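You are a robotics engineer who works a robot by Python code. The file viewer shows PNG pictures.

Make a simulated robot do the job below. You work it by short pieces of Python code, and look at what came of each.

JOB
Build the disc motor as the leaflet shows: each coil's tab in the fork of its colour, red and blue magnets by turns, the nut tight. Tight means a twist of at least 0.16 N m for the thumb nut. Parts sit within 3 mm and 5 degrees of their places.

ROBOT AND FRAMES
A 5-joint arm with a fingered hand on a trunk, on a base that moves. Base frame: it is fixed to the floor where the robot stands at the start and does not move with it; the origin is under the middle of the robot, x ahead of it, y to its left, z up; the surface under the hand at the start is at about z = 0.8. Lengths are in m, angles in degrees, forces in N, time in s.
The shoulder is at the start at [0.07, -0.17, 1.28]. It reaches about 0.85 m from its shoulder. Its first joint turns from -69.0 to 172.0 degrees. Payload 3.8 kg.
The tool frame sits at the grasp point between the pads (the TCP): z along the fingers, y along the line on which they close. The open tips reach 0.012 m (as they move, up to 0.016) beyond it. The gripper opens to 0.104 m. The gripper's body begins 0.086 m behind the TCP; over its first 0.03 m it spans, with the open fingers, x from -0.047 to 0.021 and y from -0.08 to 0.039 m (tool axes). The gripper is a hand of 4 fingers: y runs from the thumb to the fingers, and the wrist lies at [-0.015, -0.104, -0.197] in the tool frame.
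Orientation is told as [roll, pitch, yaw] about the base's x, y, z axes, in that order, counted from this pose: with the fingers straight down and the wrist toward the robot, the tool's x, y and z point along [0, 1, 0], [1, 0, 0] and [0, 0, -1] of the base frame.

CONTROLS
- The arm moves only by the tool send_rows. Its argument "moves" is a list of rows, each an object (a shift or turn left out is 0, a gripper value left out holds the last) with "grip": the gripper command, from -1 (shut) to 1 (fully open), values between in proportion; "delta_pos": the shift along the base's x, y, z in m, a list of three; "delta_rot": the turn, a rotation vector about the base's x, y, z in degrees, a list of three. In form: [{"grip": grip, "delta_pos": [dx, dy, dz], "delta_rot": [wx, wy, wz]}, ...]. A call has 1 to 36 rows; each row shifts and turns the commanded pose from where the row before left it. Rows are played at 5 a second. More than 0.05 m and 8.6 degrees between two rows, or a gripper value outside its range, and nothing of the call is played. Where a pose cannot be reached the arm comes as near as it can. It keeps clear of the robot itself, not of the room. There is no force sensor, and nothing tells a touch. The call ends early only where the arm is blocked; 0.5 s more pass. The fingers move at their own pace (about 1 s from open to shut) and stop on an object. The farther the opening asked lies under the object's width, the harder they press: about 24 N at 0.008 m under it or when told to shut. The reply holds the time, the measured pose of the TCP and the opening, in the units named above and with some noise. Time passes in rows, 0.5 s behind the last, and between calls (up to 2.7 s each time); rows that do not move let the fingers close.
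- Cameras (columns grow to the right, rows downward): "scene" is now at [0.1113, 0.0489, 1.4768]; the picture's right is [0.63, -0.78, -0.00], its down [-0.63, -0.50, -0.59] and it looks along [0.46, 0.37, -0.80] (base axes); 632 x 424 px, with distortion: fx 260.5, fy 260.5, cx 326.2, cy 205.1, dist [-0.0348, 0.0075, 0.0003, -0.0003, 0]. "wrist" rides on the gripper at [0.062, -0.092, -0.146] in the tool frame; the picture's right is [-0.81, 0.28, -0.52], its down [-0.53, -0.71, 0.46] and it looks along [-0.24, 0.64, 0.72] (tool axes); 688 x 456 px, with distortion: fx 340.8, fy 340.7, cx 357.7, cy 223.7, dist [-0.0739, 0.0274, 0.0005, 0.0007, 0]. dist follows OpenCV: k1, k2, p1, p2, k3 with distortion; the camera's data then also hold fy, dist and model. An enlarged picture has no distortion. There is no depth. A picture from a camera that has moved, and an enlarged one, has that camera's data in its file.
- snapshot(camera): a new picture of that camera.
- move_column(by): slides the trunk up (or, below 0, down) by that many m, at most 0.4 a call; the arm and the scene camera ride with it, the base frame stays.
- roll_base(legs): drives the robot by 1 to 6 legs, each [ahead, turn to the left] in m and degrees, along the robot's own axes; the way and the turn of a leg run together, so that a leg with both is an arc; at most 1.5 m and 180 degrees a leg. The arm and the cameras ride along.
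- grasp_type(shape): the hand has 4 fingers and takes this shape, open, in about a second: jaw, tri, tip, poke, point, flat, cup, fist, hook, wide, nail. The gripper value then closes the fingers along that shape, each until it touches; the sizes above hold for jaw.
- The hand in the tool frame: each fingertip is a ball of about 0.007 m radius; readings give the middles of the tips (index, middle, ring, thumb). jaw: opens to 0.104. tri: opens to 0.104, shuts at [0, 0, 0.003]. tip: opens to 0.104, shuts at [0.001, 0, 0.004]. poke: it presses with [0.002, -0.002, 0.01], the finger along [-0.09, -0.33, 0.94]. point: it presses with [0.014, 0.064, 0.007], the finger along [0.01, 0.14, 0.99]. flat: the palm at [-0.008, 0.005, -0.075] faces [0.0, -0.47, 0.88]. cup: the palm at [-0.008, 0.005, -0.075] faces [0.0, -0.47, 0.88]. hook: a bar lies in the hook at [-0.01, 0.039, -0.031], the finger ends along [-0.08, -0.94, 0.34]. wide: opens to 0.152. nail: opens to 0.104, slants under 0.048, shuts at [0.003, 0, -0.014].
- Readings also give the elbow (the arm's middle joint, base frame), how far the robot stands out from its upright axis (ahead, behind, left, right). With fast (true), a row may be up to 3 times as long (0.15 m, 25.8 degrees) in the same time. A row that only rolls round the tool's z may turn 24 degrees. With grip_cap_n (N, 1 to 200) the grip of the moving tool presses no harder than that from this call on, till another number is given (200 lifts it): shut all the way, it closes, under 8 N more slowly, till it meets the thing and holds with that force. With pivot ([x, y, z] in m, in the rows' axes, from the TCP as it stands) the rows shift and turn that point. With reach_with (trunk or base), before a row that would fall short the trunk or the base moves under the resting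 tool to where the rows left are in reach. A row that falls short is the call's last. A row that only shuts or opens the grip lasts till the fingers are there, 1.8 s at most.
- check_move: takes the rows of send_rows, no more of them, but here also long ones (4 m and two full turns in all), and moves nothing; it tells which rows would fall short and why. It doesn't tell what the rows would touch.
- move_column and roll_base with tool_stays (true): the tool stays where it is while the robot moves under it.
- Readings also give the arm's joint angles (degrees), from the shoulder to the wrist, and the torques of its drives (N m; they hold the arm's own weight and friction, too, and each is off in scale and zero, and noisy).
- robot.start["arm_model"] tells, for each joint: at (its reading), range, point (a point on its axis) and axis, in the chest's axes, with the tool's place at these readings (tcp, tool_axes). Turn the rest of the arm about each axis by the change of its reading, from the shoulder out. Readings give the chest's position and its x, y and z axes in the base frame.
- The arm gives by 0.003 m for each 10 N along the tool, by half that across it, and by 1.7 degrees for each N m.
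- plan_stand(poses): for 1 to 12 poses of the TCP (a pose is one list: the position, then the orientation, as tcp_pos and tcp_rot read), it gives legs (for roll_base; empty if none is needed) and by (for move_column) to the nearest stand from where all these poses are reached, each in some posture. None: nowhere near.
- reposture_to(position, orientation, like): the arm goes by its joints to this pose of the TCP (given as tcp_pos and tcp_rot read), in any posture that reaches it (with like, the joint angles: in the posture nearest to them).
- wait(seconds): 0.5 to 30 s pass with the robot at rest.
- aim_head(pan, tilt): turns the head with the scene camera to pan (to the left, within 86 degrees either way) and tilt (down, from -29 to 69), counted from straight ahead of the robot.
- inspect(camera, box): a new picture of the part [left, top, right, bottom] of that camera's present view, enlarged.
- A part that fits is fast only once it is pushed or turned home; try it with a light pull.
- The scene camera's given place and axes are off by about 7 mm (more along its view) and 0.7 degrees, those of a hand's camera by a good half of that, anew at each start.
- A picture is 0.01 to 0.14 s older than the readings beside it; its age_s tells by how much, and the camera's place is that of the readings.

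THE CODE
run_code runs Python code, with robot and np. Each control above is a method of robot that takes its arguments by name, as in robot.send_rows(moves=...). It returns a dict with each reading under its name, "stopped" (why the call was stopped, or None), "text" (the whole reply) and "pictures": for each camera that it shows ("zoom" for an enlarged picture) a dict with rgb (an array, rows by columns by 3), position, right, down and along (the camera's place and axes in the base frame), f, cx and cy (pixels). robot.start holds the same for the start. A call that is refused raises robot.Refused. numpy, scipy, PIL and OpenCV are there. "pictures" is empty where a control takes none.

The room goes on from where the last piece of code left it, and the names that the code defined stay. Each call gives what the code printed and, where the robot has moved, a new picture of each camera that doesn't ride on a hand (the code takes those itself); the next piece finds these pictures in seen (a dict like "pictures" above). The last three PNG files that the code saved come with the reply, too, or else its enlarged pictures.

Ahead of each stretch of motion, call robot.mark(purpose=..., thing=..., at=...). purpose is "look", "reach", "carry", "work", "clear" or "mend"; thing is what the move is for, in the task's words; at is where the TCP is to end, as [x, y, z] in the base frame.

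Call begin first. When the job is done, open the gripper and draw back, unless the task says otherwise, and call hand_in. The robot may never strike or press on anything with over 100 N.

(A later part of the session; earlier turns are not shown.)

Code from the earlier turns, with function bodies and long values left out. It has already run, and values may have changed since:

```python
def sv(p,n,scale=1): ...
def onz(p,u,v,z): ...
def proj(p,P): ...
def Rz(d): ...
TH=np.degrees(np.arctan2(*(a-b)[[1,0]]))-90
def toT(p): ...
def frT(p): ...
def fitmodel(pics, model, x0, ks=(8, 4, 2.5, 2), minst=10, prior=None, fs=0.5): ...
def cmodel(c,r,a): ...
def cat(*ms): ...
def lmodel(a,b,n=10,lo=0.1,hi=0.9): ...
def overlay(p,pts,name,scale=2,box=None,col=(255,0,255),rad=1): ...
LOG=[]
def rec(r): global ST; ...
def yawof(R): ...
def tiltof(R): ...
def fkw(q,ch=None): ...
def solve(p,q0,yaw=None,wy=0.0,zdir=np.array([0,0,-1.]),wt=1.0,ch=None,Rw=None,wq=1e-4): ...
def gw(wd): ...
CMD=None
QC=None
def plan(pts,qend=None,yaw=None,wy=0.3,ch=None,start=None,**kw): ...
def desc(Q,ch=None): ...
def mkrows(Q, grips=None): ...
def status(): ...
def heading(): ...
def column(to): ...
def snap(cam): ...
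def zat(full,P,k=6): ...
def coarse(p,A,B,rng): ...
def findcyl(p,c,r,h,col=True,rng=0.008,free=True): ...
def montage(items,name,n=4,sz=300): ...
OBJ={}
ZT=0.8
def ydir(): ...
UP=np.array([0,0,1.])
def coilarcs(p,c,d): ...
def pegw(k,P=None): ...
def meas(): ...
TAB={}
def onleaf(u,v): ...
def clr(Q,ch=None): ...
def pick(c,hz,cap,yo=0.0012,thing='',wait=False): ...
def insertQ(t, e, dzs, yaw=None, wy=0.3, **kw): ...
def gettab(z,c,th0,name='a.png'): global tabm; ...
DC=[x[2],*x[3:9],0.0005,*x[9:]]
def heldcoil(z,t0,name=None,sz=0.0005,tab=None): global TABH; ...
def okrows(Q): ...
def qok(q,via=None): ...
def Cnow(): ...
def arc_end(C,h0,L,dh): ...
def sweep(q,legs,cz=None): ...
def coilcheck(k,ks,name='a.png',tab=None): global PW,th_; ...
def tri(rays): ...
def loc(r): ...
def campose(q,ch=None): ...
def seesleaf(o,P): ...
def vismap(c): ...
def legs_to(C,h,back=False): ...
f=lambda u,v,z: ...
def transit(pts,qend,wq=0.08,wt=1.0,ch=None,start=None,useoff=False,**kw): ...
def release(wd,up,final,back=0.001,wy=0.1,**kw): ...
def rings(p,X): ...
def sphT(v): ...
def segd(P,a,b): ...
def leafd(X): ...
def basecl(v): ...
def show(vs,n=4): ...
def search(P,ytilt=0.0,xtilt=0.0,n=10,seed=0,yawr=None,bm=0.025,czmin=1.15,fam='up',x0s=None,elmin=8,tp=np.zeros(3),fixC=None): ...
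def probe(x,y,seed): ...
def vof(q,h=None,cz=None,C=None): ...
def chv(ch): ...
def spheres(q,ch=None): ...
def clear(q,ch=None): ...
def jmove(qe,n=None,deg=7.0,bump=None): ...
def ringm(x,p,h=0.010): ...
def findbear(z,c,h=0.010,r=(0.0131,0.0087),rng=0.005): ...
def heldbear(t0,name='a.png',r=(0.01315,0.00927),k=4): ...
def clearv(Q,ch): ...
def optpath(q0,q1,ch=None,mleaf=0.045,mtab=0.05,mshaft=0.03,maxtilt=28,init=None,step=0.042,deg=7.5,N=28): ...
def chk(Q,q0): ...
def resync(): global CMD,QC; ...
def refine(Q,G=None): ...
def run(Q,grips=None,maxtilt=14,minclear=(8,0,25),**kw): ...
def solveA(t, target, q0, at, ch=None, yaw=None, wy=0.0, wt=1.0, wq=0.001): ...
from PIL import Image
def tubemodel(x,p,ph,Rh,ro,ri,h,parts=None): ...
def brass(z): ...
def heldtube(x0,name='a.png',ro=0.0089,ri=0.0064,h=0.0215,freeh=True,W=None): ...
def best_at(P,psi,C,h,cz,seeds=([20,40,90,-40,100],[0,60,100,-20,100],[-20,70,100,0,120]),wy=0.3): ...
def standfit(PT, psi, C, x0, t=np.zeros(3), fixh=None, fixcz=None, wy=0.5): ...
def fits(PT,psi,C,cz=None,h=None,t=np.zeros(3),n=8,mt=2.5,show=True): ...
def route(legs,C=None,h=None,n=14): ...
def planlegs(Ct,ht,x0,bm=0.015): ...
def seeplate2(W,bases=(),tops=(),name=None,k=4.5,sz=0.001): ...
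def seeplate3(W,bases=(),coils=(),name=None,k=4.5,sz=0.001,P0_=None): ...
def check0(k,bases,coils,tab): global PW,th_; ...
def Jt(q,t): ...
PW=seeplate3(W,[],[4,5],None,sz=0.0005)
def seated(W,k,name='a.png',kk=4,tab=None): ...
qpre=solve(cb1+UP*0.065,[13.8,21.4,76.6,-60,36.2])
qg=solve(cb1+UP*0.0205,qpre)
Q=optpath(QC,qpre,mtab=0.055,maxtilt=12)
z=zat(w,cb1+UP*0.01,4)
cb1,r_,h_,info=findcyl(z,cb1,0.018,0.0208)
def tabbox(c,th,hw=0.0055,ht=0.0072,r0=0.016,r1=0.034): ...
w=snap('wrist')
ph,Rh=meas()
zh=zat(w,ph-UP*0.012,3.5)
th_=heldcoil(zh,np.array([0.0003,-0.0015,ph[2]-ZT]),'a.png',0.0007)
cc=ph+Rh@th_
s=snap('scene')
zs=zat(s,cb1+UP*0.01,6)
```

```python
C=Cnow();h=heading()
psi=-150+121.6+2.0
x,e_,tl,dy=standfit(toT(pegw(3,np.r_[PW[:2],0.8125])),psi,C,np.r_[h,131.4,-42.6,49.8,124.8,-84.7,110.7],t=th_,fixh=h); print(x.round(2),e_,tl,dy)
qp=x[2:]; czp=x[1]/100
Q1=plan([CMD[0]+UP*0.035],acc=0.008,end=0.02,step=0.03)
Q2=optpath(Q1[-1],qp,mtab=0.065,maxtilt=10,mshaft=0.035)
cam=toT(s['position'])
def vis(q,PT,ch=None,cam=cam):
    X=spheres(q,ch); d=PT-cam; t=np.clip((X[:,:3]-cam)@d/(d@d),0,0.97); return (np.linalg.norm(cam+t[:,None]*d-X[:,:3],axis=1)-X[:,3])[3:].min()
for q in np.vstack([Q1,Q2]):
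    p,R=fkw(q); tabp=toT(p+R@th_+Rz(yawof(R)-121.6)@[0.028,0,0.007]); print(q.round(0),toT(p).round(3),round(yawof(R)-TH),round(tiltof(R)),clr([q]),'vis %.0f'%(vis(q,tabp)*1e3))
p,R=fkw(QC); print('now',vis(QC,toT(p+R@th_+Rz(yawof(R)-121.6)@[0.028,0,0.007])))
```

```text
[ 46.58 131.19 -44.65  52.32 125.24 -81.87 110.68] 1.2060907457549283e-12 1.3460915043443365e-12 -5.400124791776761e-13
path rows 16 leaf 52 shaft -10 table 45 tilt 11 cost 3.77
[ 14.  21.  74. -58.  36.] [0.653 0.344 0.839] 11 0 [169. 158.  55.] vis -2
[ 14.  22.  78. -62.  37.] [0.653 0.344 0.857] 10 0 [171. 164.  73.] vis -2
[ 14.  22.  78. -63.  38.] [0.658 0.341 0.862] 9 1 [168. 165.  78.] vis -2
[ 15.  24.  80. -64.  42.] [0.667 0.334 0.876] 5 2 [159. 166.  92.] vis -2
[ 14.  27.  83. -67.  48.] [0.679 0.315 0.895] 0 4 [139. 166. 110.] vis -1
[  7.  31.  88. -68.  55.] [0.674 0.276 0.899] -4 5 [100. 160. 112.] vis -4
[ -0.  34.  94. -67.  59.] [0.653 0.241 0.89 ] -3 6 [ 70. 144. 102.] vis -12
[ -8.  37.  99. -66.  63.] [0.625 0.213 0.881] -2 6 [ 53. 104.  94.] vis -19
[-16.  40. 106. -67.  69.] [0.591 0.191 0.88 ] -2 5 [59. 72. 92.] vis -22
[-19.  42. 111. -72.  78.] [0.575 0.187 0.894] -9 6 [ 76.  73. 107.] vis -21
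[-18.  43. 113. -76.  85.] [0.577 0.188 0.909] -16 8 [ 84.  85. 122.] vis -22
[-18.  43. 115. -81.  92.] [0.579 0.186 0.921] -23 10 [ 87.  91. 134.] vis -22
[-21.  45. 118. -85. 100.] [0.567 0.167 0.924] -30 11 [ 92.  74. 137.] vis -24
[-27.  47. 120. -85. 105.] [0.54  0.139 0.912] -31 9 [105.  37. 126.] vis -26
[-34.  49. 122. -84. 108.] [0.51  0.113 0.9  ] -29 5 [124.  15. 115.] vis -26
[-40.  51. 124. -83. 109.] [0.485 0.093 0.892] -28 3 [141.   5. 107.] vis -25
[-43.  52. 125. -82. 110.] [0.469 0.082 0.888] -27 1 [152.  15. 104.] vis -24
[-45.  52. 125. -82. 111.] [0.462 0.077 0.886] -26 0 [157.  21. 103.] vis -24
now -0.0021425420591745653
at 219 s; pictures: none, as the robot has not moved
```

```python
zh0=zh; 
robot.mark(purpose="carry",thing="blue coil",at=[float(x) for x in pegw(3)+UP*0.02])
Q1=plan([CMD[0]+UP*0.05],acc=0.008,end=0.008,step=0.03)
run(Q1); print(ST['fingertips'])
w=snap('wrist'); ph,Rh=meas(); zh=zat(w,ph-UP*0.012,3.5)
th_=heldcoil(zh,th_,'a.png',0.0007)
cc=ph+Rh@th_; print(toT(cc),yawof(Rh)-TH)
s=snap('scene'); zs=zat(s,cc+UP*0.01,6); 
im=Image.fromarray(zs['rgb']).crop((216,130,416,290)).resize((1000,800),Image.BICUBIC); im.save('b.png')
```

```text
t=220.3 T [0.6536 0.3439 0.87  ] yaw 8.8 tilt 0.32 err mm [ 0.27  0.44 -1.73] deg [ 0.03  0.32 -0.31] w 0.0276 q [ 14.6  22.2  80.2 -65.3  37.7] cz 1.3664 tq [10.26  7.54  6.    0.58  0.09] stopped None
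[[0.0092, 0.02, 0.0037], [-0.0086, 0.0189, 0.0034], [-0.0254, -0.0047, -0.0649], [0.0008, -0.0223, 0.0034]]
tool [ 0.79 -1.28 18.98] tilt(table axes) [-1.07  2.01] {'med': 0.15, 'n': 137, 'inl': 0.9}
[0.65208739 0.34453204 0.85105384] 8.8415334034826
at 220 s; pictures: scene, a.png, b.png
```

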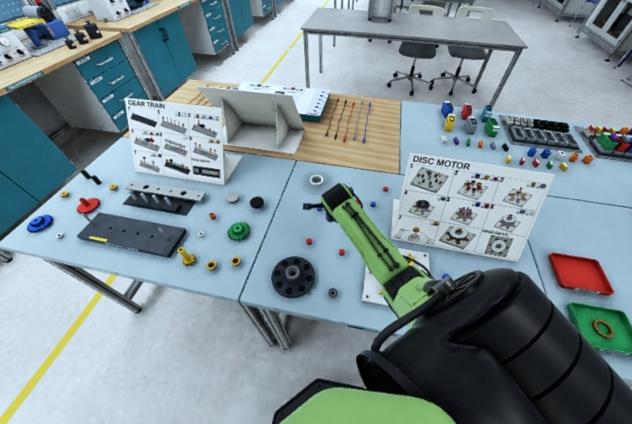

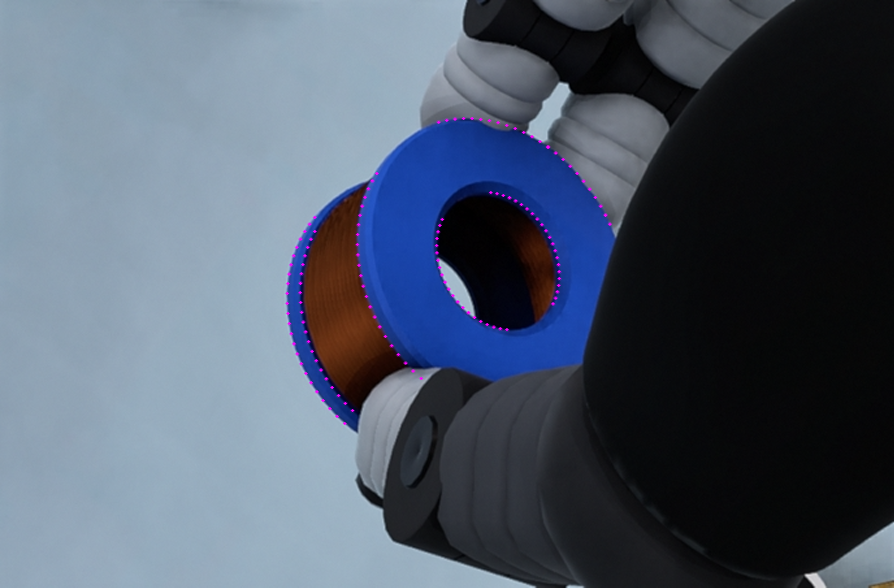

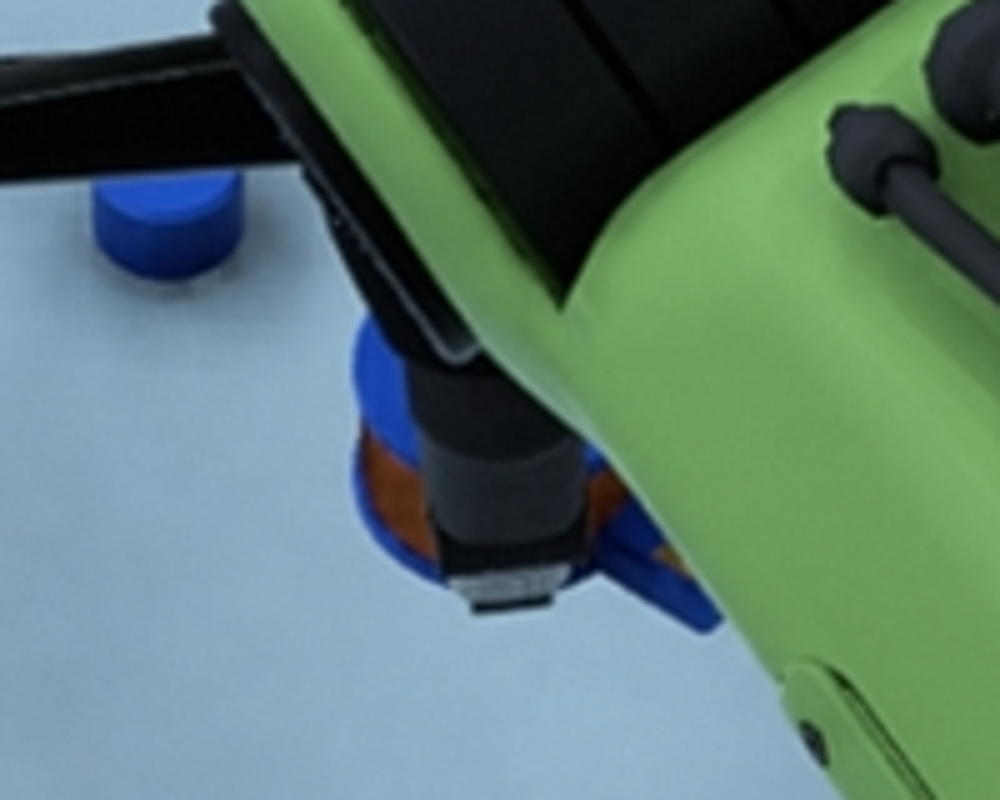

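```python
def tabfit(zs,cc,th0):
    def m(x,p):
        c=cc+np.array([x[0],x[1],0]); R=Rz(TH+x[2]*1000)
        return cat(cmodel(c+UP*0.0005,0.0179,np.degrees(np.arctan2(*(p['position']-c)[1::-1]))+np.arange(-88,-25,4.)),
                   cmodel(c+UP*0.020,0.0179,np.degrees(np.arctan2(*(p['position']-c)[1::-1]))+np.arange(-105,-70,5.)),
                   lmodel(c+R@[0.019,-x[3],0],c+R@[0.032,-x[3],0],16))
    d,_=coarse(zs,*m(np.array([0,0,th0/1000,0.005]),zs),15); c1=onz(zs,*(proj(zs,cc)+d),cc[2])-cc
    out=[]
    for wgt in (0,5000):
        x,info=fitmodel(zs,m,[c1[0],c1[1],th0/1000,0.005],ks=(4,3,2),prior=lambda x:np.array([(x[3]-0.005)*wgt])); print('tab %.1f hw %.2f'%(x[2]*1000,x[3]*1e3),x[:2].round(4),info); out.append(x)
    uv=proj(zs,m(x,zs)[0]); u0=uv.mean(0).astype(int); overlay(zs,m(x,zs)[0],'b.png',6,box=(u0[0]-70,u0[1]-55,u0[0]+70,u0[1]+45))
    return out
o=tabfit(zs,cc,-113)
print('expected',yawof(Rh)-TH-121.6)
```

```text
tab -115.5 hw 4.68 [-0.0001  0.0001] {'med': 0.07, 'n': 40, 'inl': 1.0}
tab -114.8 hw 4.99 [-0.0001  0.0001] {'med': 0.08, 'n': 40, 'inl': 1.0}
expected -112.7584665965174
at 220 s; pictures: none, as the robot has not moved
```

```python
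psi=-25.3
x,e_,tl,dy=standfit(toT(pegw(3,np.r_[PW[:2],0.8125])),psi,C,np.r_[h,czp*100,qp],t=th_,fixh=h); print(x.round(2),e_,tl,dy)
qp=x[2:]; czp=x[1]/100; print('hover',ST['chest position'][2]-czp)
Q=transit([frT(np.array(v)) for v in [(0.60,0.275,0.91),(0.51,0.165,0.945),(0.466,0.09,0.925)]],qp,wq=0.08)
for q in Q:
    p,R=fkw(q); print(q.round(0),toT(p).round(3),round(yawof(R)-TH),round(tiltof(R),1),clr([q]))
rows,_=mkrows(Q); print(robot.check_move(moves=rows)['text'][:300])
```

```text
[ 46.58 130.95 -45.55  53.34 125.65 -81.13 111.01] 2.046820805059777e-12 3.965824532026441e-12 -1.4210854715202004e-12
hover 0.05687670557177782
[ 13.  23.  82. -66.  39.] [0.65  0.339 0.874] 9 0.0 [170. 168.  90.]
[ 11.  24.  87. -69.  41.] [0.641 0.327 0.881] 7 0.0 [163. 168.  97.]
[  7.  26.  94. -73.  46.] [0.625 0.307 0.892] 4 0.0 [144. 170. 108.]
[  2.  29. 101. -79.  52.] [0.606 0.283 0.905] -1 0.1 [126. 168. 121.]
[ -3.  31. 108. -83.  59.] [0.587 0.259 0.915] -5 0.1 [116. 150. 131.]
[ -7.  34. 114. -88.  67.] [0.567 0.234 0.923] -10 0.2 [114. 127. 139.]
[-12.  37. 119. -93.  75.] [0.547 0.21  0.931] -16 0.3 [123. 101. 147.]
[-16.  39. 123. -99.  84.] [0.526 0.185 0.938] -23 0.6 [137.  70. 154.]
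[ -20.   41.  127. -104.   93.] [0.507 0.158 0.94 ] -31 1.2 [148.  41. 156.]
[ -26.   44.  129. -104.  101.] [0.49  0.131 0.936] -35 2.3 [160.  22. 150.]
[-52.  68. 132. -76. 113.] [0.474 0.104 0.926] -9 1.7 [167.  12. 141.]
[-50.  61. 129. -78. 113.] [0.465 0.085 0.909] -18 0.8 [166.   9. 124.]
[-47.  55. 127. -80. 111.] [0.463 0.079 0.893] -23 0.2 [160.  18. 109.]
[-46.  53. 126. -81. 111.] [0.462 0.077 0.888] -25 0.0 [158.  21. 104.]
every row is in reach
fingertips at the last pose, as now bent (base frame): [[0.409, 0.27, 0.882], [0.408, 0.252, 0.882], [0.384, 0.237, 0.951], [0.367, 0.263, 0.884]]
at 220 s; pictures: scene
```

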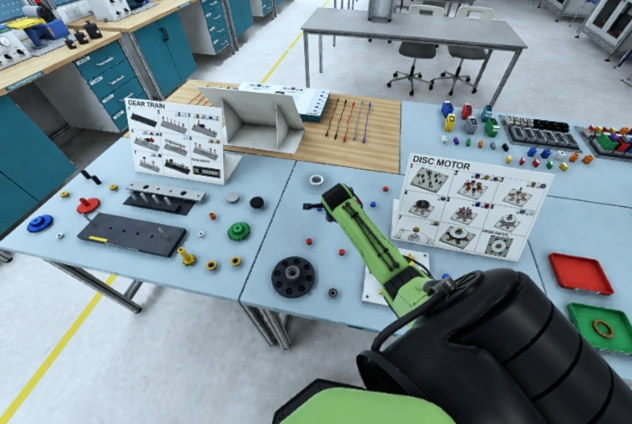

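```python
Q=transit([frT(np.array(v)) for v in [(0.595,0.275,0.91),(0.497,0.17,0.94),(0.458,0.097,0.92)]],qp,wq=0.4)
for q in Q:
    p,R=fkw(q); print(q.round(0),toT(p).round(3),round(yawof(R)-TH),round(tiltof(R),1),clr([q]))
assert np.abs(np.diff(Q,axis=0)).max()<12
run(Q,minclear=(30,12,25)); print(ST['fingertips'])
w=snap('wrist'); Image.fromarray(w['rgb']).save('w.png')
s=snap('scene'); zs=zat(s,pegw(3)+UP*0.03,6); sv(zs,'b.png')
```

```text
[ 13.  23.  82. -66.  39.] [0.65  0.34  0.874] 9 0.1 [171. 168.  90.]
[ 11.  24.  87. -69.  41.] [0.64  0.328 0.881] 7 0.2 [163. 168.  97.]
[  6.  26.  94. -73.  46.] [0.623 0.308 0.891] 4 0.6 [145. 170. 107.]
[  1.  29. 102. -77.  52.] [0.604 0.285 0.903] 1 1.2 [130. 166. 119.]
[ -5.  32. 109. -80.  58.] [0.583 0.262 0.913] -1 1.8 [121. 147. 128.]
[-11.  35. 115. -82.  64.] [0.561 0.239 0.92 ] -4 2.3 [121. 126. 135.]
[-17.  39. 121. -83.  71.] [0.539 0.215 0.927] -5 2.8 [129. 103. 141.]
[-24.  43. 126. -84.  78.] [0.518 0.192 0.933] -7 3.1 [144.  78. 147.]
[-30.  48. 130. -85.  86.] [0.498 0.166 0.936] -9 2.8 [156.  49. 150.]
[-37.  52. 132. -86.  95.] [0.48  0.139 0.931] -13 2.2 [165.  23. 146.]
[-42.  54. 132. -86. 103.] [0.467 0.111 0.922] -18 1.7 [171.   9. 137.]
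[-45.  55. 129. -84. 109.] [0.46  0.089 0.907] -22 1.1 [169.  10. 122.]
[-46.  54. 127. -82. 110.] [0.461 0.08  0.893] -25 0.3 [161.  18. 109.]
[-46.  53. 126. -81. 111.] [0.462 0.077 0.888] -25 0.0 [158.  21. 104.]
[0.65   0.3396 0.8739] yaw 8.6 tilt 0.1 [ 13.3  22.7  82.2 -66.   38.6]
[0.64   0.3278 0.8805] yaw 6.9 tilt 0.2 [ 10.6  23.8  86.8 -68.6  41.4]
[0.6233 0.3082 0.8914] yaw 4.2 tilt 0.6 [  6.1  25.9  94.1 -72.6  46.2]
[0.6035 0.2853 0.9035] yaw 1.2 tilt 1.2 [  0.8  28.6 101.9 -76.6  51.9]
[0.5828 0.2621 0.9131] yaw -1.5 tilt 1.8 [ -4.7  31.5 108.9 -79.7  57.9]
[0.5612 0.2387 0.9204] yaw -3.7 tilt 2.3 [-10.6  34.8 115.2 -81.9  64.1]
[0.5394 0.2154 0.927 ] yaw -5.3 tilt 2.8 [-16.9  38.6 121.  -83.4  70.7]
[0.5177 0.1919 0.9334] yaw -6.6 tilt 3.1 [-23.6  43.1 126.2 -84.3  77.8]
[0.4976 0.1664 0.9355] yaw -8.6 tilt 2.8 [-30.5  47.8 130.  -85.   85.9]
[0.4805 0.139  0.9314] yaw -12.5 tilt 2.2 [-36.6  51.6 131.8 -85.8  94.5]
[0.4665 0.1111 0.9221] yaw -17.8 tilt 1.7 [-41.9  54.  131.8 -86.2 102.9]
[0.4602 0.0892 0.9066] yaw -22.3 tilt 1.1 [-45.   54.5 129.5 -84.4 108.7]
[0.4614 0.0796 0.8929] yaw -24.5 tilt 0.3 [-45.5  53.7 126.7 -81.9 110.5]
[0.462  0.0766 0.8882] yaw -25.3 tilt 0.0 [-45.5  53.3 125.7 -81.1 111. ]
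Traceback (most recent call last):
  File "code142", line 5, in <module>
    run(Q,minclear=(30,12,25)); print(ST['fingertips'])
    ~~~^^^^^^^^^^^^^^^^^^^^^^^
  File "code94", line 11, in run
    desc(Q); raise RuntimeError('guard: tilt %.1f clear %s jump %.1f'%(tl,c,jump))
             ^^^^^^^^^^^^^^^^^^^^^^^^^^^^^^^^^^^^^^^^^^^^^^^^^^^^^^^^^^^^^^^^^^^^^
RuntimeError: guard: tilt 3.1 clear [121.   9.  90.] jump 8.6
at 220 s; pictures: none, as the robot has not moved
```

```python
Q=transit([frT(np.array(v)) for v in [(0.59,0.275,0.915),(0.487,0.17,0.95),(0.449,0.093,0.925)]],qp,wq=0.4)
print([int(clr([q])[1]) for q in Q], Q[:,2].max())
assert np.abs(np.diff(Q,axis=0)).max()<12
run(Q,minclear=(30,14,25)); print(ST['fingertips'])
w=snap('wrist'); Image.fromarray(w['rgb']).save('w.png')
s=snap('scene'); zs=zat(s,pegw(3)+UP*0.03,6); sv(zs,'b.png')
```

```text
[168, 168, 171, 167, 149, 126, 104, 78, 52, 29, 17, 16, 19, 21] 134.3718543387514
t=223.5 T [0.464  0.0765 0.8843] yaw -25.5 tilt 0.31 err mm [ 2.12 -0.05 -3.96] deg [ 0.3  -0.01 -0.25] w 0.0265 q [-45.5  53.2 125.1 -80.6 111.1] cz 1.3664 tq [-1.06  8.55  4.15 -0.13  0.14] stopped None
[[0.0092, 0.0193, 0.0026], [-0.0091, 0.0189, 0.0038], [-0.0244, -0.0044, -0.0651], [0.0008, -0.0219, 0.0034]]
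at 224 s; pictures: scene, w.png, b.png
```

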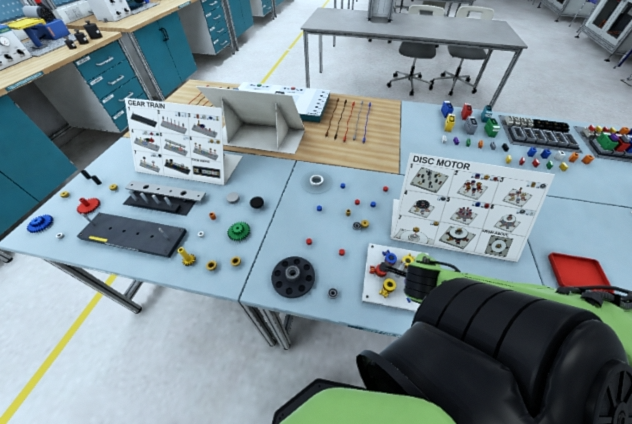

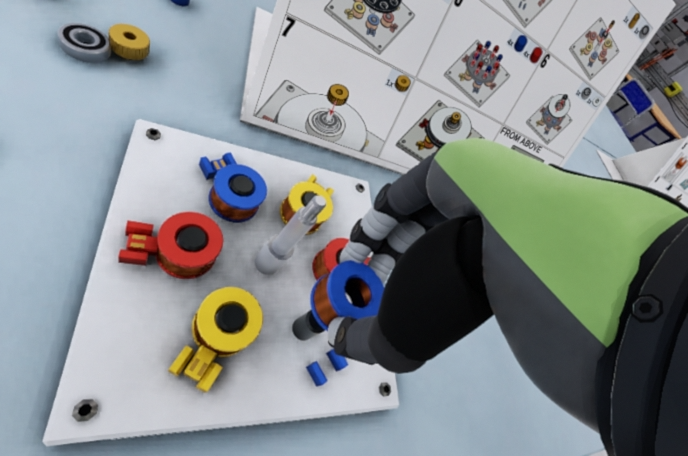

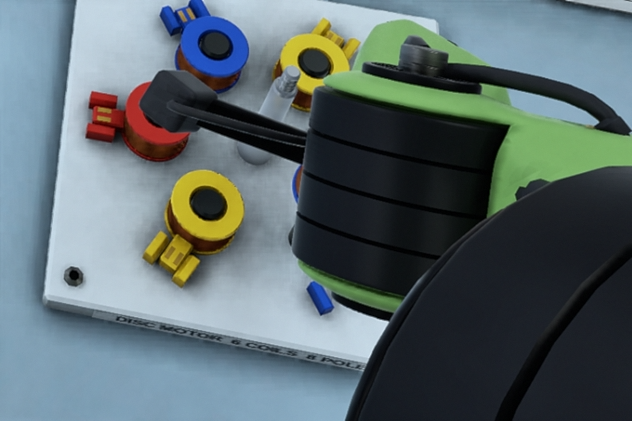

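```python
PW=seeplate3(w,[3],[4,5,0],'b.png',sz=0.001)
ph,Rh=meas(); zh=zat(w,ph-UP*0.012,3.5); th_=heldcoil(zh,th_,None,0.0007)
e=ph+Rh@th_-pegw(3); print('coil - peg mm',(toT(e)*1e3).round(2),'yaw',yawof(Rh)-TH)
Wplate=w; PWplate=PW.copy()
items=[]
for uv in [(153,133),(360,187),(385,389),(86,409)]:
    P=onz(w,*uv,PW[2]); print((Rz(-TH)@(P-PW)*1e3).round(1)); z=zat(w,P,6); items.append((z,P[None]))
montage(items,'a.png',4,300)
z=zat(w,PW+UP*0.045,3.5); sv(z,'c.png')
```

```text
plate [0.5055 0.1041 0.8135] {'med': 0.84, 'n': 251, 'inl': 0.54}
tool [ 1.02 -1.57 18.94] tilt(table axes) [2.28 1.76] {'med': 0.22, 'n': 136, 'inl': 0.93}
coil - peg mm [ 2.51  0.21 51.89] yaw -25.549925847162548
[87.7 87.3  0. ]
[ 89.1 -87.    0. ]
[-85.8 -88.1   0. ]
[-86.6  85.6   0. ]
at 224 s; pictures: b.png, a.png, c.png
```

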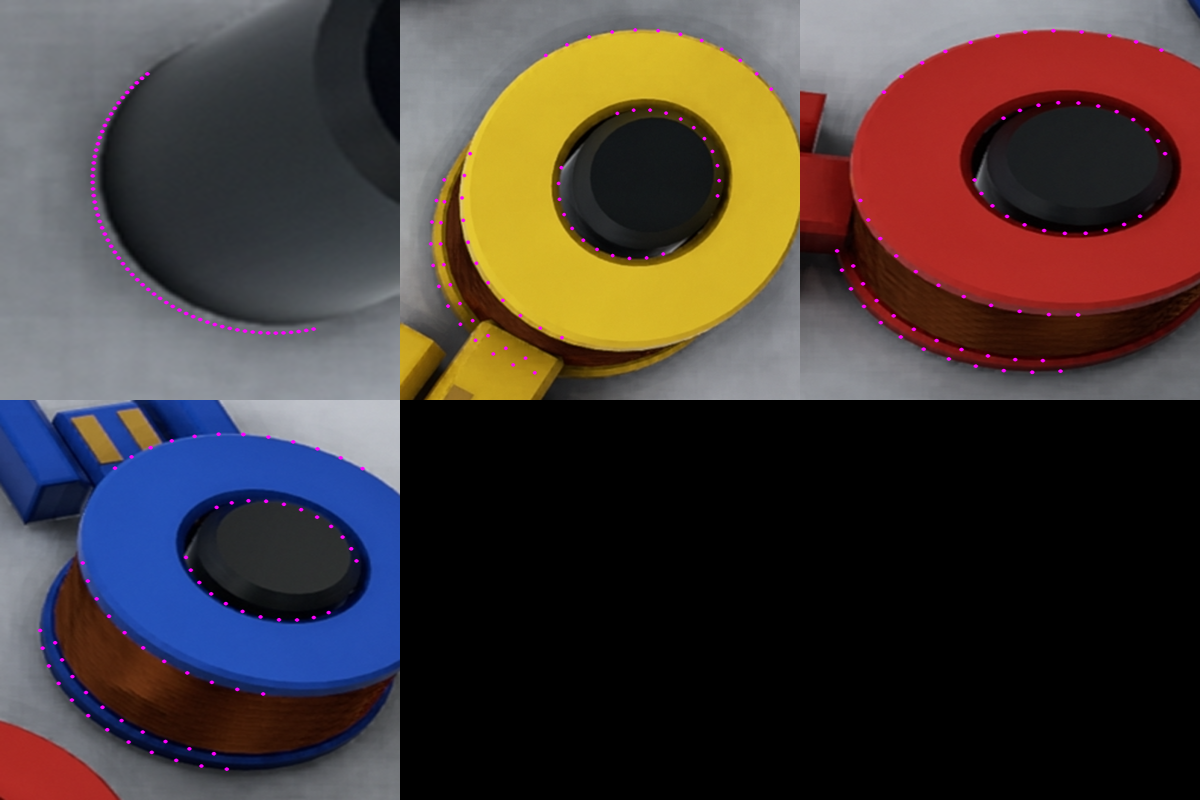

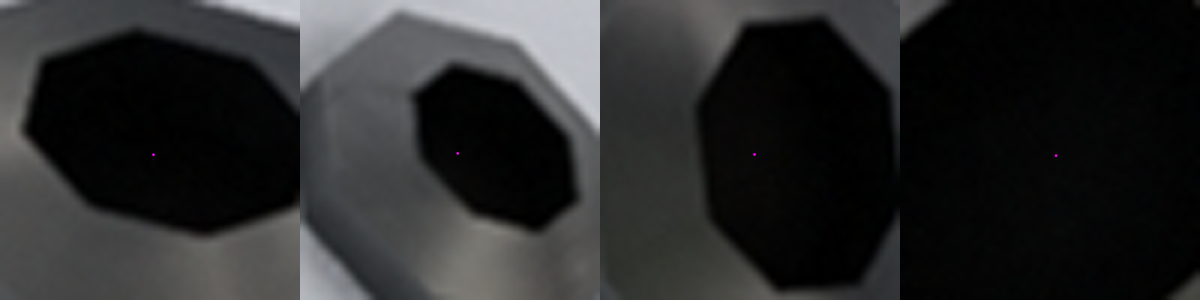

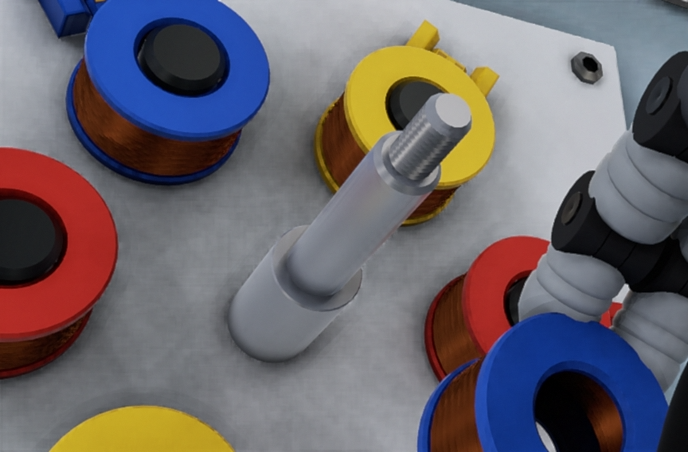

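```python
column(ST['chest position'][2]-0.0235)
W=snap('wrist'); PW=seeplate3(W,[3],[4,5],'b.png',sz=0.0005); ph,Rh=meas(); zh=zat(W,ph-UP*0.012,3.5)
th_=heldcoil(zh,th_,'a.png',0.0007); e=ph+Rh@th_-pegw(3); print('coil - peg mm',(toT(e)*1e3).round(2),'yaw',yawof(Rh)-TH)
print(status(),ST['fingertips'])
Q=insertQ(th_,e,[0.0265,0.023,0.019,0.0145],yaw=-25.3,wy=0.7); desc(Q); print(clr(Q))
```

```text
cz [-0.0866, 0.1838, 1.3409] None t 224.5
plate [0.5042 0.1026 0.814 ] {'med': 0.58, 'n': 183, 'inl': 0.62}
tool [ 1.49 -1.53 18.93] tilt(table axes) [2.41 1.38] {'med': 0.2, 'n': 136, 'inl': 0.9}
coil - peg mm [ 2.53  0.52 28.57] yaw -25.55542160792084
t=224.5 T [0.4625 0.0749 0.8614] yaw -25.6 tilt 0.27 err mm [ 0.82 -0.63  0.09] deg [ 0.22  0.07 -0.  ] w 0.027 q [-45.5  53.3 125.2 -80.8 111.2] cz 1.3409 tq [-0.64  8.76  4.25 -0.17  0.14] stopped None
None [[0.008, 0.0203, 0.0038], [-0.0091, 0.0189, 0.0038], [-0.0244, -0.0044, -0.0651], [0.0004, -0.0219, 0.0035]]
[0.4593 0.0749 0.8593] yaw -25.4 tilt 0.3 [-45.7  53.  125.1 -80.4 110.8]
[0.4593 0.0749 0.8558] yaw -25.4 tilt 0.6 [-45.2  52.3 124.4 -80.  110.1]
[0.4594 0.0749 0.8518] yaw -25.5 tilt 0.9 [-44.8  51.5 123.6 -79.5 109.3]
[0.4595 0.0749 0.8473] yaw -25.5 tilt 1.2 [-44.2  50.6 122.7 -78.9 108.4]
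[143.  21.  64.]
at 225 s; pictures: scene, b.png, a.png
```

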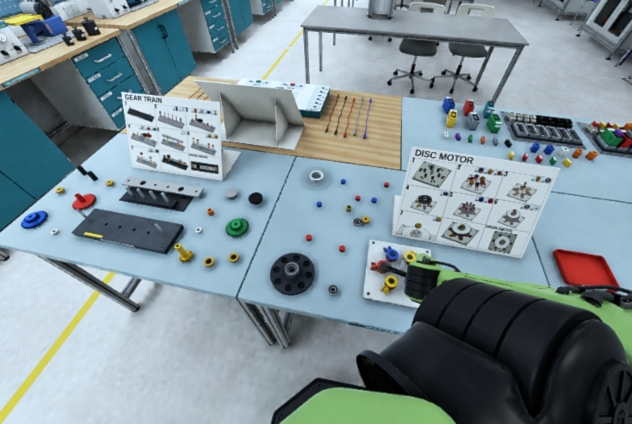

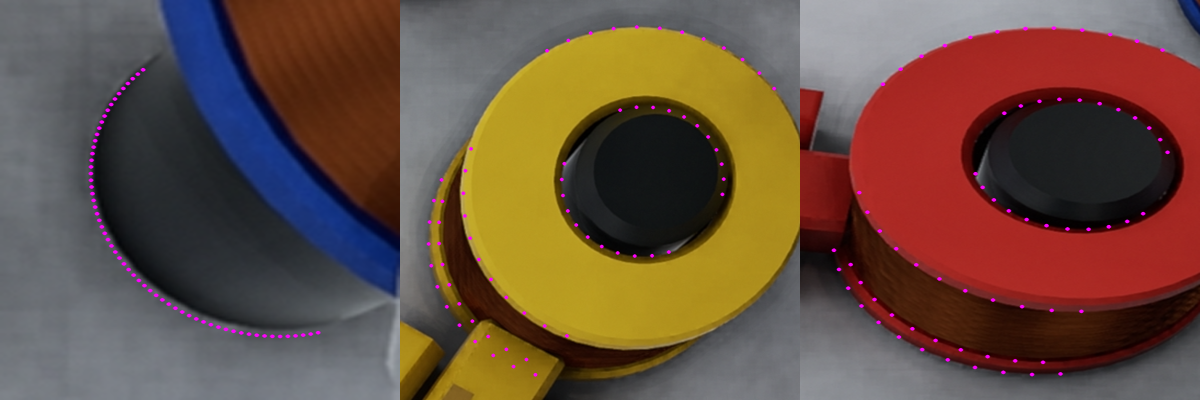

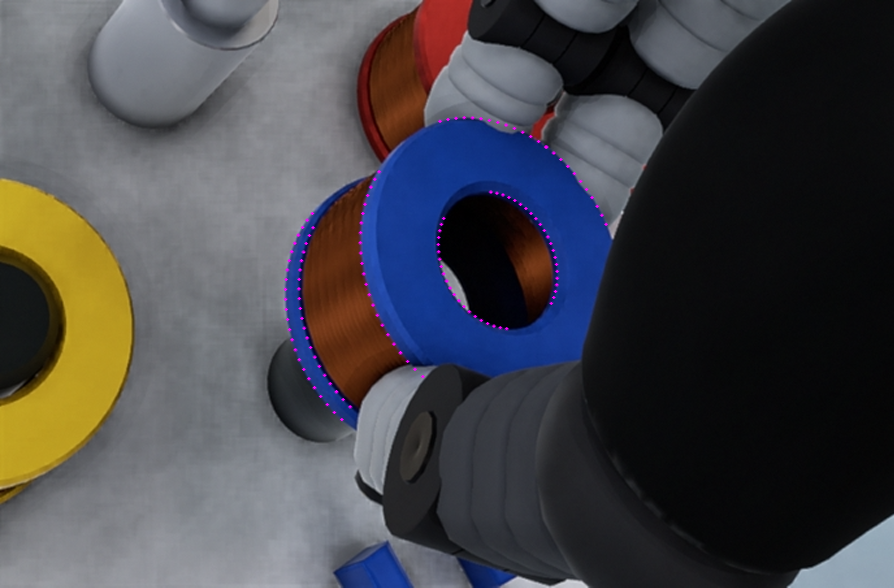

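```python
robot.mark(purpose="work",thing="blue coil",at=[float(x) for x in pegw(3)+UP*0.025])
e2=e-frT(np.array([0.0002,0.0003,0]))
Q=insertQ(th_,e2,[0.027,0.025,0.022,0.018,0.014],yaw=-25.2,wy=0.7)
run(Q,minclear=(30,5,20))
W=snap('wrist'); PW=seeplate3(W,[],[4,5],None,sz=0.0005); ph,Rh=meas(); zh=zat(W,ph-UP*0.02,3)
th_=heldcoil(zh,th_,'a.png',0.0007); e=ph+Rh@th_-pegw(3); print('coil - peg mm',(toT(e)*1e3).round(2),'yaw',yawof(Rh)-TH)
s=snap('scene'); zs=zat(s,pegw(3)+UP*0.01,6); sv(zs,'b.png')
```

```text
t=225.8 T [0.4608 0.075  0.8479] yaw -25.4 tilt 1.36 err mm [ 0.64 -0.08  1.25] deg [-0.13  0.11  0.08] w 0.0269 q [-43.9  50.3 122.7 -79.1 107.8] cz 1.3409 tq [-0.49  8.58  4.16  0.03  0.09] stopped None
plate [0.5039 0.103  0.8138] {'med': 0.6, 'n': 123, 'inl': 0.67}
tool [ 1.32 -1.53 19.  ] tilt(table axes) [1.93 3.06] {'med': 0.18, 'n': 137, 'inl': 0.91}
coil - peg mm [ 0.54  0.11 15.08] yaw -25.35609793689841
at 226 s; pictures: scene, a.png, b.png
```

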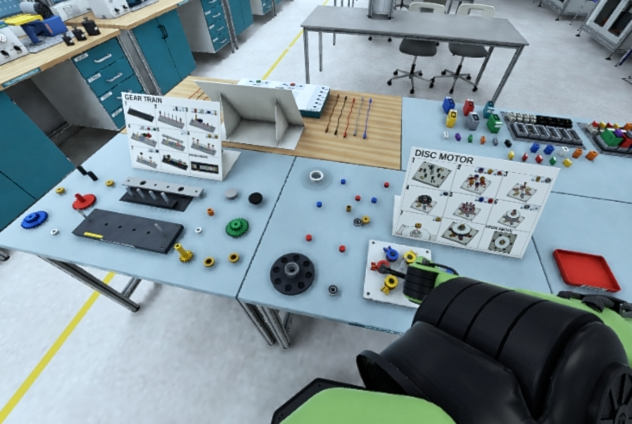

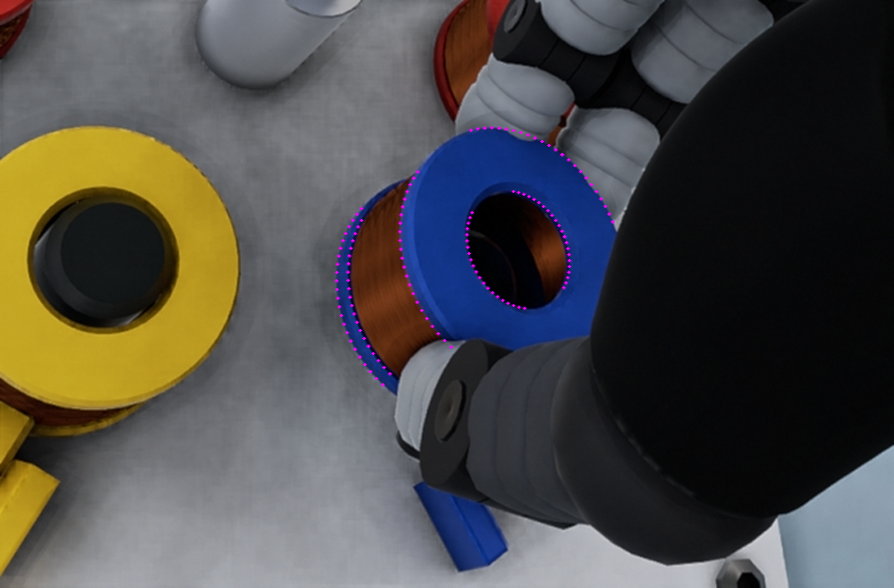

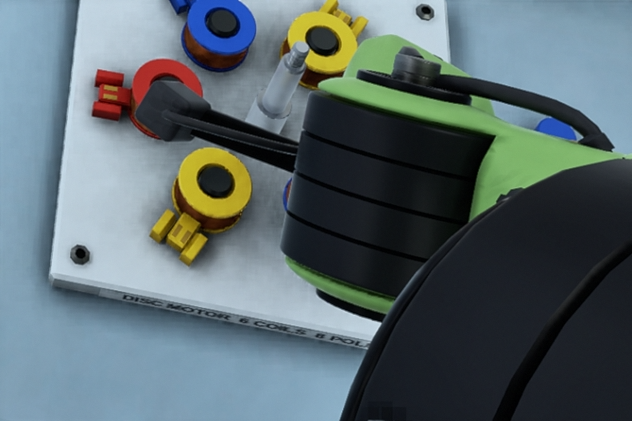

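```python
column(ST['chest position'][2]-0.010); print(status())
W=snap('wrist'); PW=seeplate3(W,[],[4,5],None,sz=0.0005); ph,Rh=meas(); zh=zat(W,ph-UP*0.02,3)
th_=heldcoil(zh,th_,'a.png',0.0007); e=ph+Rh@th_-pegw(3); print('coil - peg mm',(toT(e)*1e3).round(2),'yaw',yawof(Rh)-TH,ST['fingertips'])
```

```text
cz [-0.0841, 0.185, 1.3327] None t 226.6
t=226.6 T [0.4615 0.0764 0.8386] yaw -25.4 tilt 1.35 err mm [-1.03 -0.1   0.17] deg [ 0.02  0.04 -0.01] w 0.0273 q [-43.8  50.2 122.6 -79.  107.7] cz 1.3327 tq [-1.15  8.81  3.57  0.02  0.16] stopped None
None
plate [0.5048 0.1039 0.8147] {'med': 0.4, 'n': 126, 'inl': 0.71}
tool [ 0.59 -1.6  18.97] tilt(table axes) [0.92 3.5 ] {'med': 0.23, 'n': 137, 'inl': 0.91}
coil - peg mm [ 0.11 -0.03  5.01] yaw -25.374598609746872 [[0.008, 0.0203, 0.0038], [-0.009, 0.0176, 0.0042], [-0.0244, -0.0044, -0.0651], [-0.0002, -0.0225, 0.0028]]
at 227 s; pictures: scene, a.png
```

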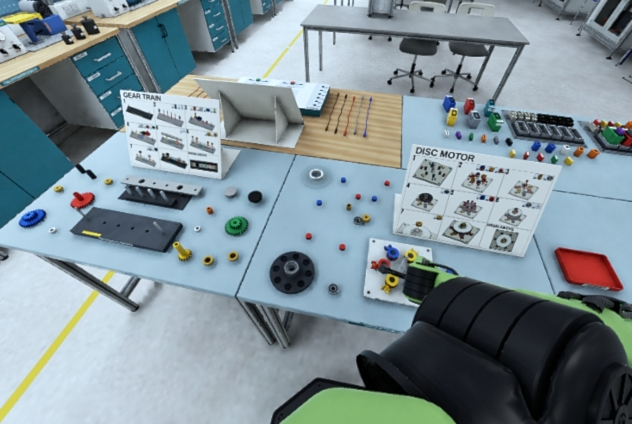

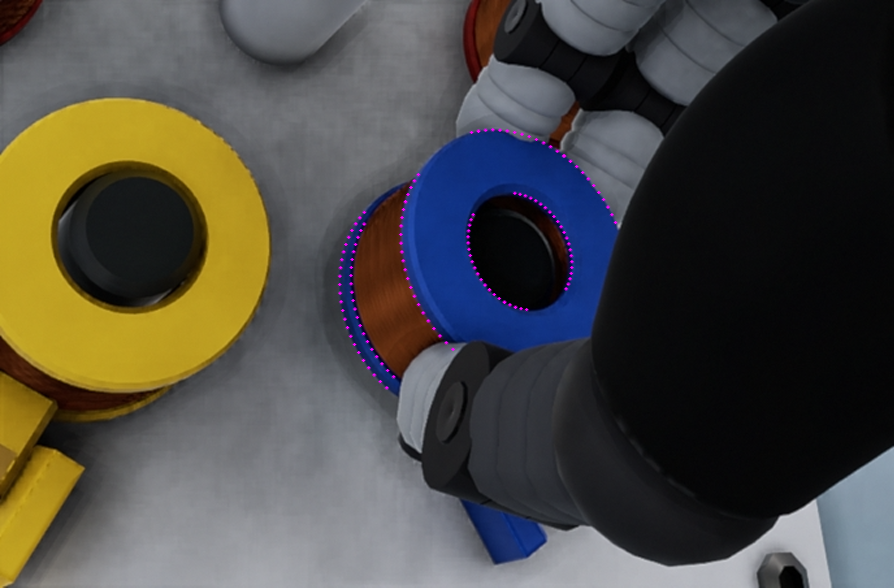

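```python
robot.mark(purpose="clear",thing="blue coil",at=[float(x) for x in np.array(ST['tcp_pos'])+UP*0.045])
p=CMD[0]-ydir()*0.001; yw=yawof(CMD[1])
q=solve(p+UP*0.0005,QC,yaw=yw,wy=0.3); run([q,q],[gw(0.037)]*2,minclear=(30,5,20)); print(ST['fingertips'])
Q=[]
for dz in (0.003,0.008,0.016,0.028,0.040,0.047):
    q=solve(p+UP*dz,q,yaw=yw,wy=0.5,wq=0.02); Q.append(q)
desc(np.array(Q))
run(Q,[gw(0.037)]*6,minclear=(30,5,20))
W=snap('wrist'); PW=seeplate3(W,[],[4,5,0],None,sz=0.0005); z=zat(W,pegw(3)+UP*0.008,3.5); 
overlay(z,np.vstack([coilarcs(z,pegw(3),DC)[0]+pegw(3),tabbox(pegw(3),-150,0.005)]),'a.png',1.3)
```

```text
t=227.5 T [0.4598 0.0747 0.8389] yaw -26.4 tilt 1.31 err mm [-1.86 -2.35 -0.05] deg [-0.06  0.07  0.14] w 0.0329 q [-43.6  49.8 122.7 -79.8 108.1] cz 1.3327 tq [-1.47  8.01  3.73 -0.15  0.08] stopped None
[[0.0079, 0.0237, 0.0044], [-0.0087, 0.0224, 0.0041], [-0.0244, -0.0044, -0.0651], [0.0007, -0.0265, 0.0032]]
[0.4617 0.0769 0.8415] yaw -25.8 tilt 1.1 [-44.   50.5 123.3 -79.7 108.4]
[0.4617 0.0769 0.8465] yaw -25.6 tilt 0.8 [-44.6  51.5 124.3 -80.4 109.4]
[0.4617 0.0769 0.8545] yaw -25.4 tilt 0.1 [-45.6  53.2 125.8 -81.3 111. ]
[0.4617 0.0769 0.8665] yaw -25.0 tilt 0.8 [-47.3  56.  128.1 -82.5 113.7]
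[0.4617 0.0769 0.8785] yaw -24.4 tilt 1.8 [-49.3  59.3 130.3 -83.6 117. ]
[0.4617 0.0769 0.8855] yaw -23.9 tilt 2.3 [-50.7  61.6 131.6 -84.  119.3]
t=229.2 T [0.4592 0.0755 0.8849] yaw -23.9 tilt 2.18 err mm [-2.49 -1.35 -0.59] deg [0.2  0.14 0.06] w 0.0369 q [-51.1  61.8 131.6 -83.6 119.6] cz 1.3327 tq [-0.55  7.46  3.81 -0.17  0.1 ] stopped None
plate [0.5038 0.1027 0.8143] {'med': 0.64, 'n': 191, 'inl': 0.66}
at 229 s; pictures: scene, a.png
```

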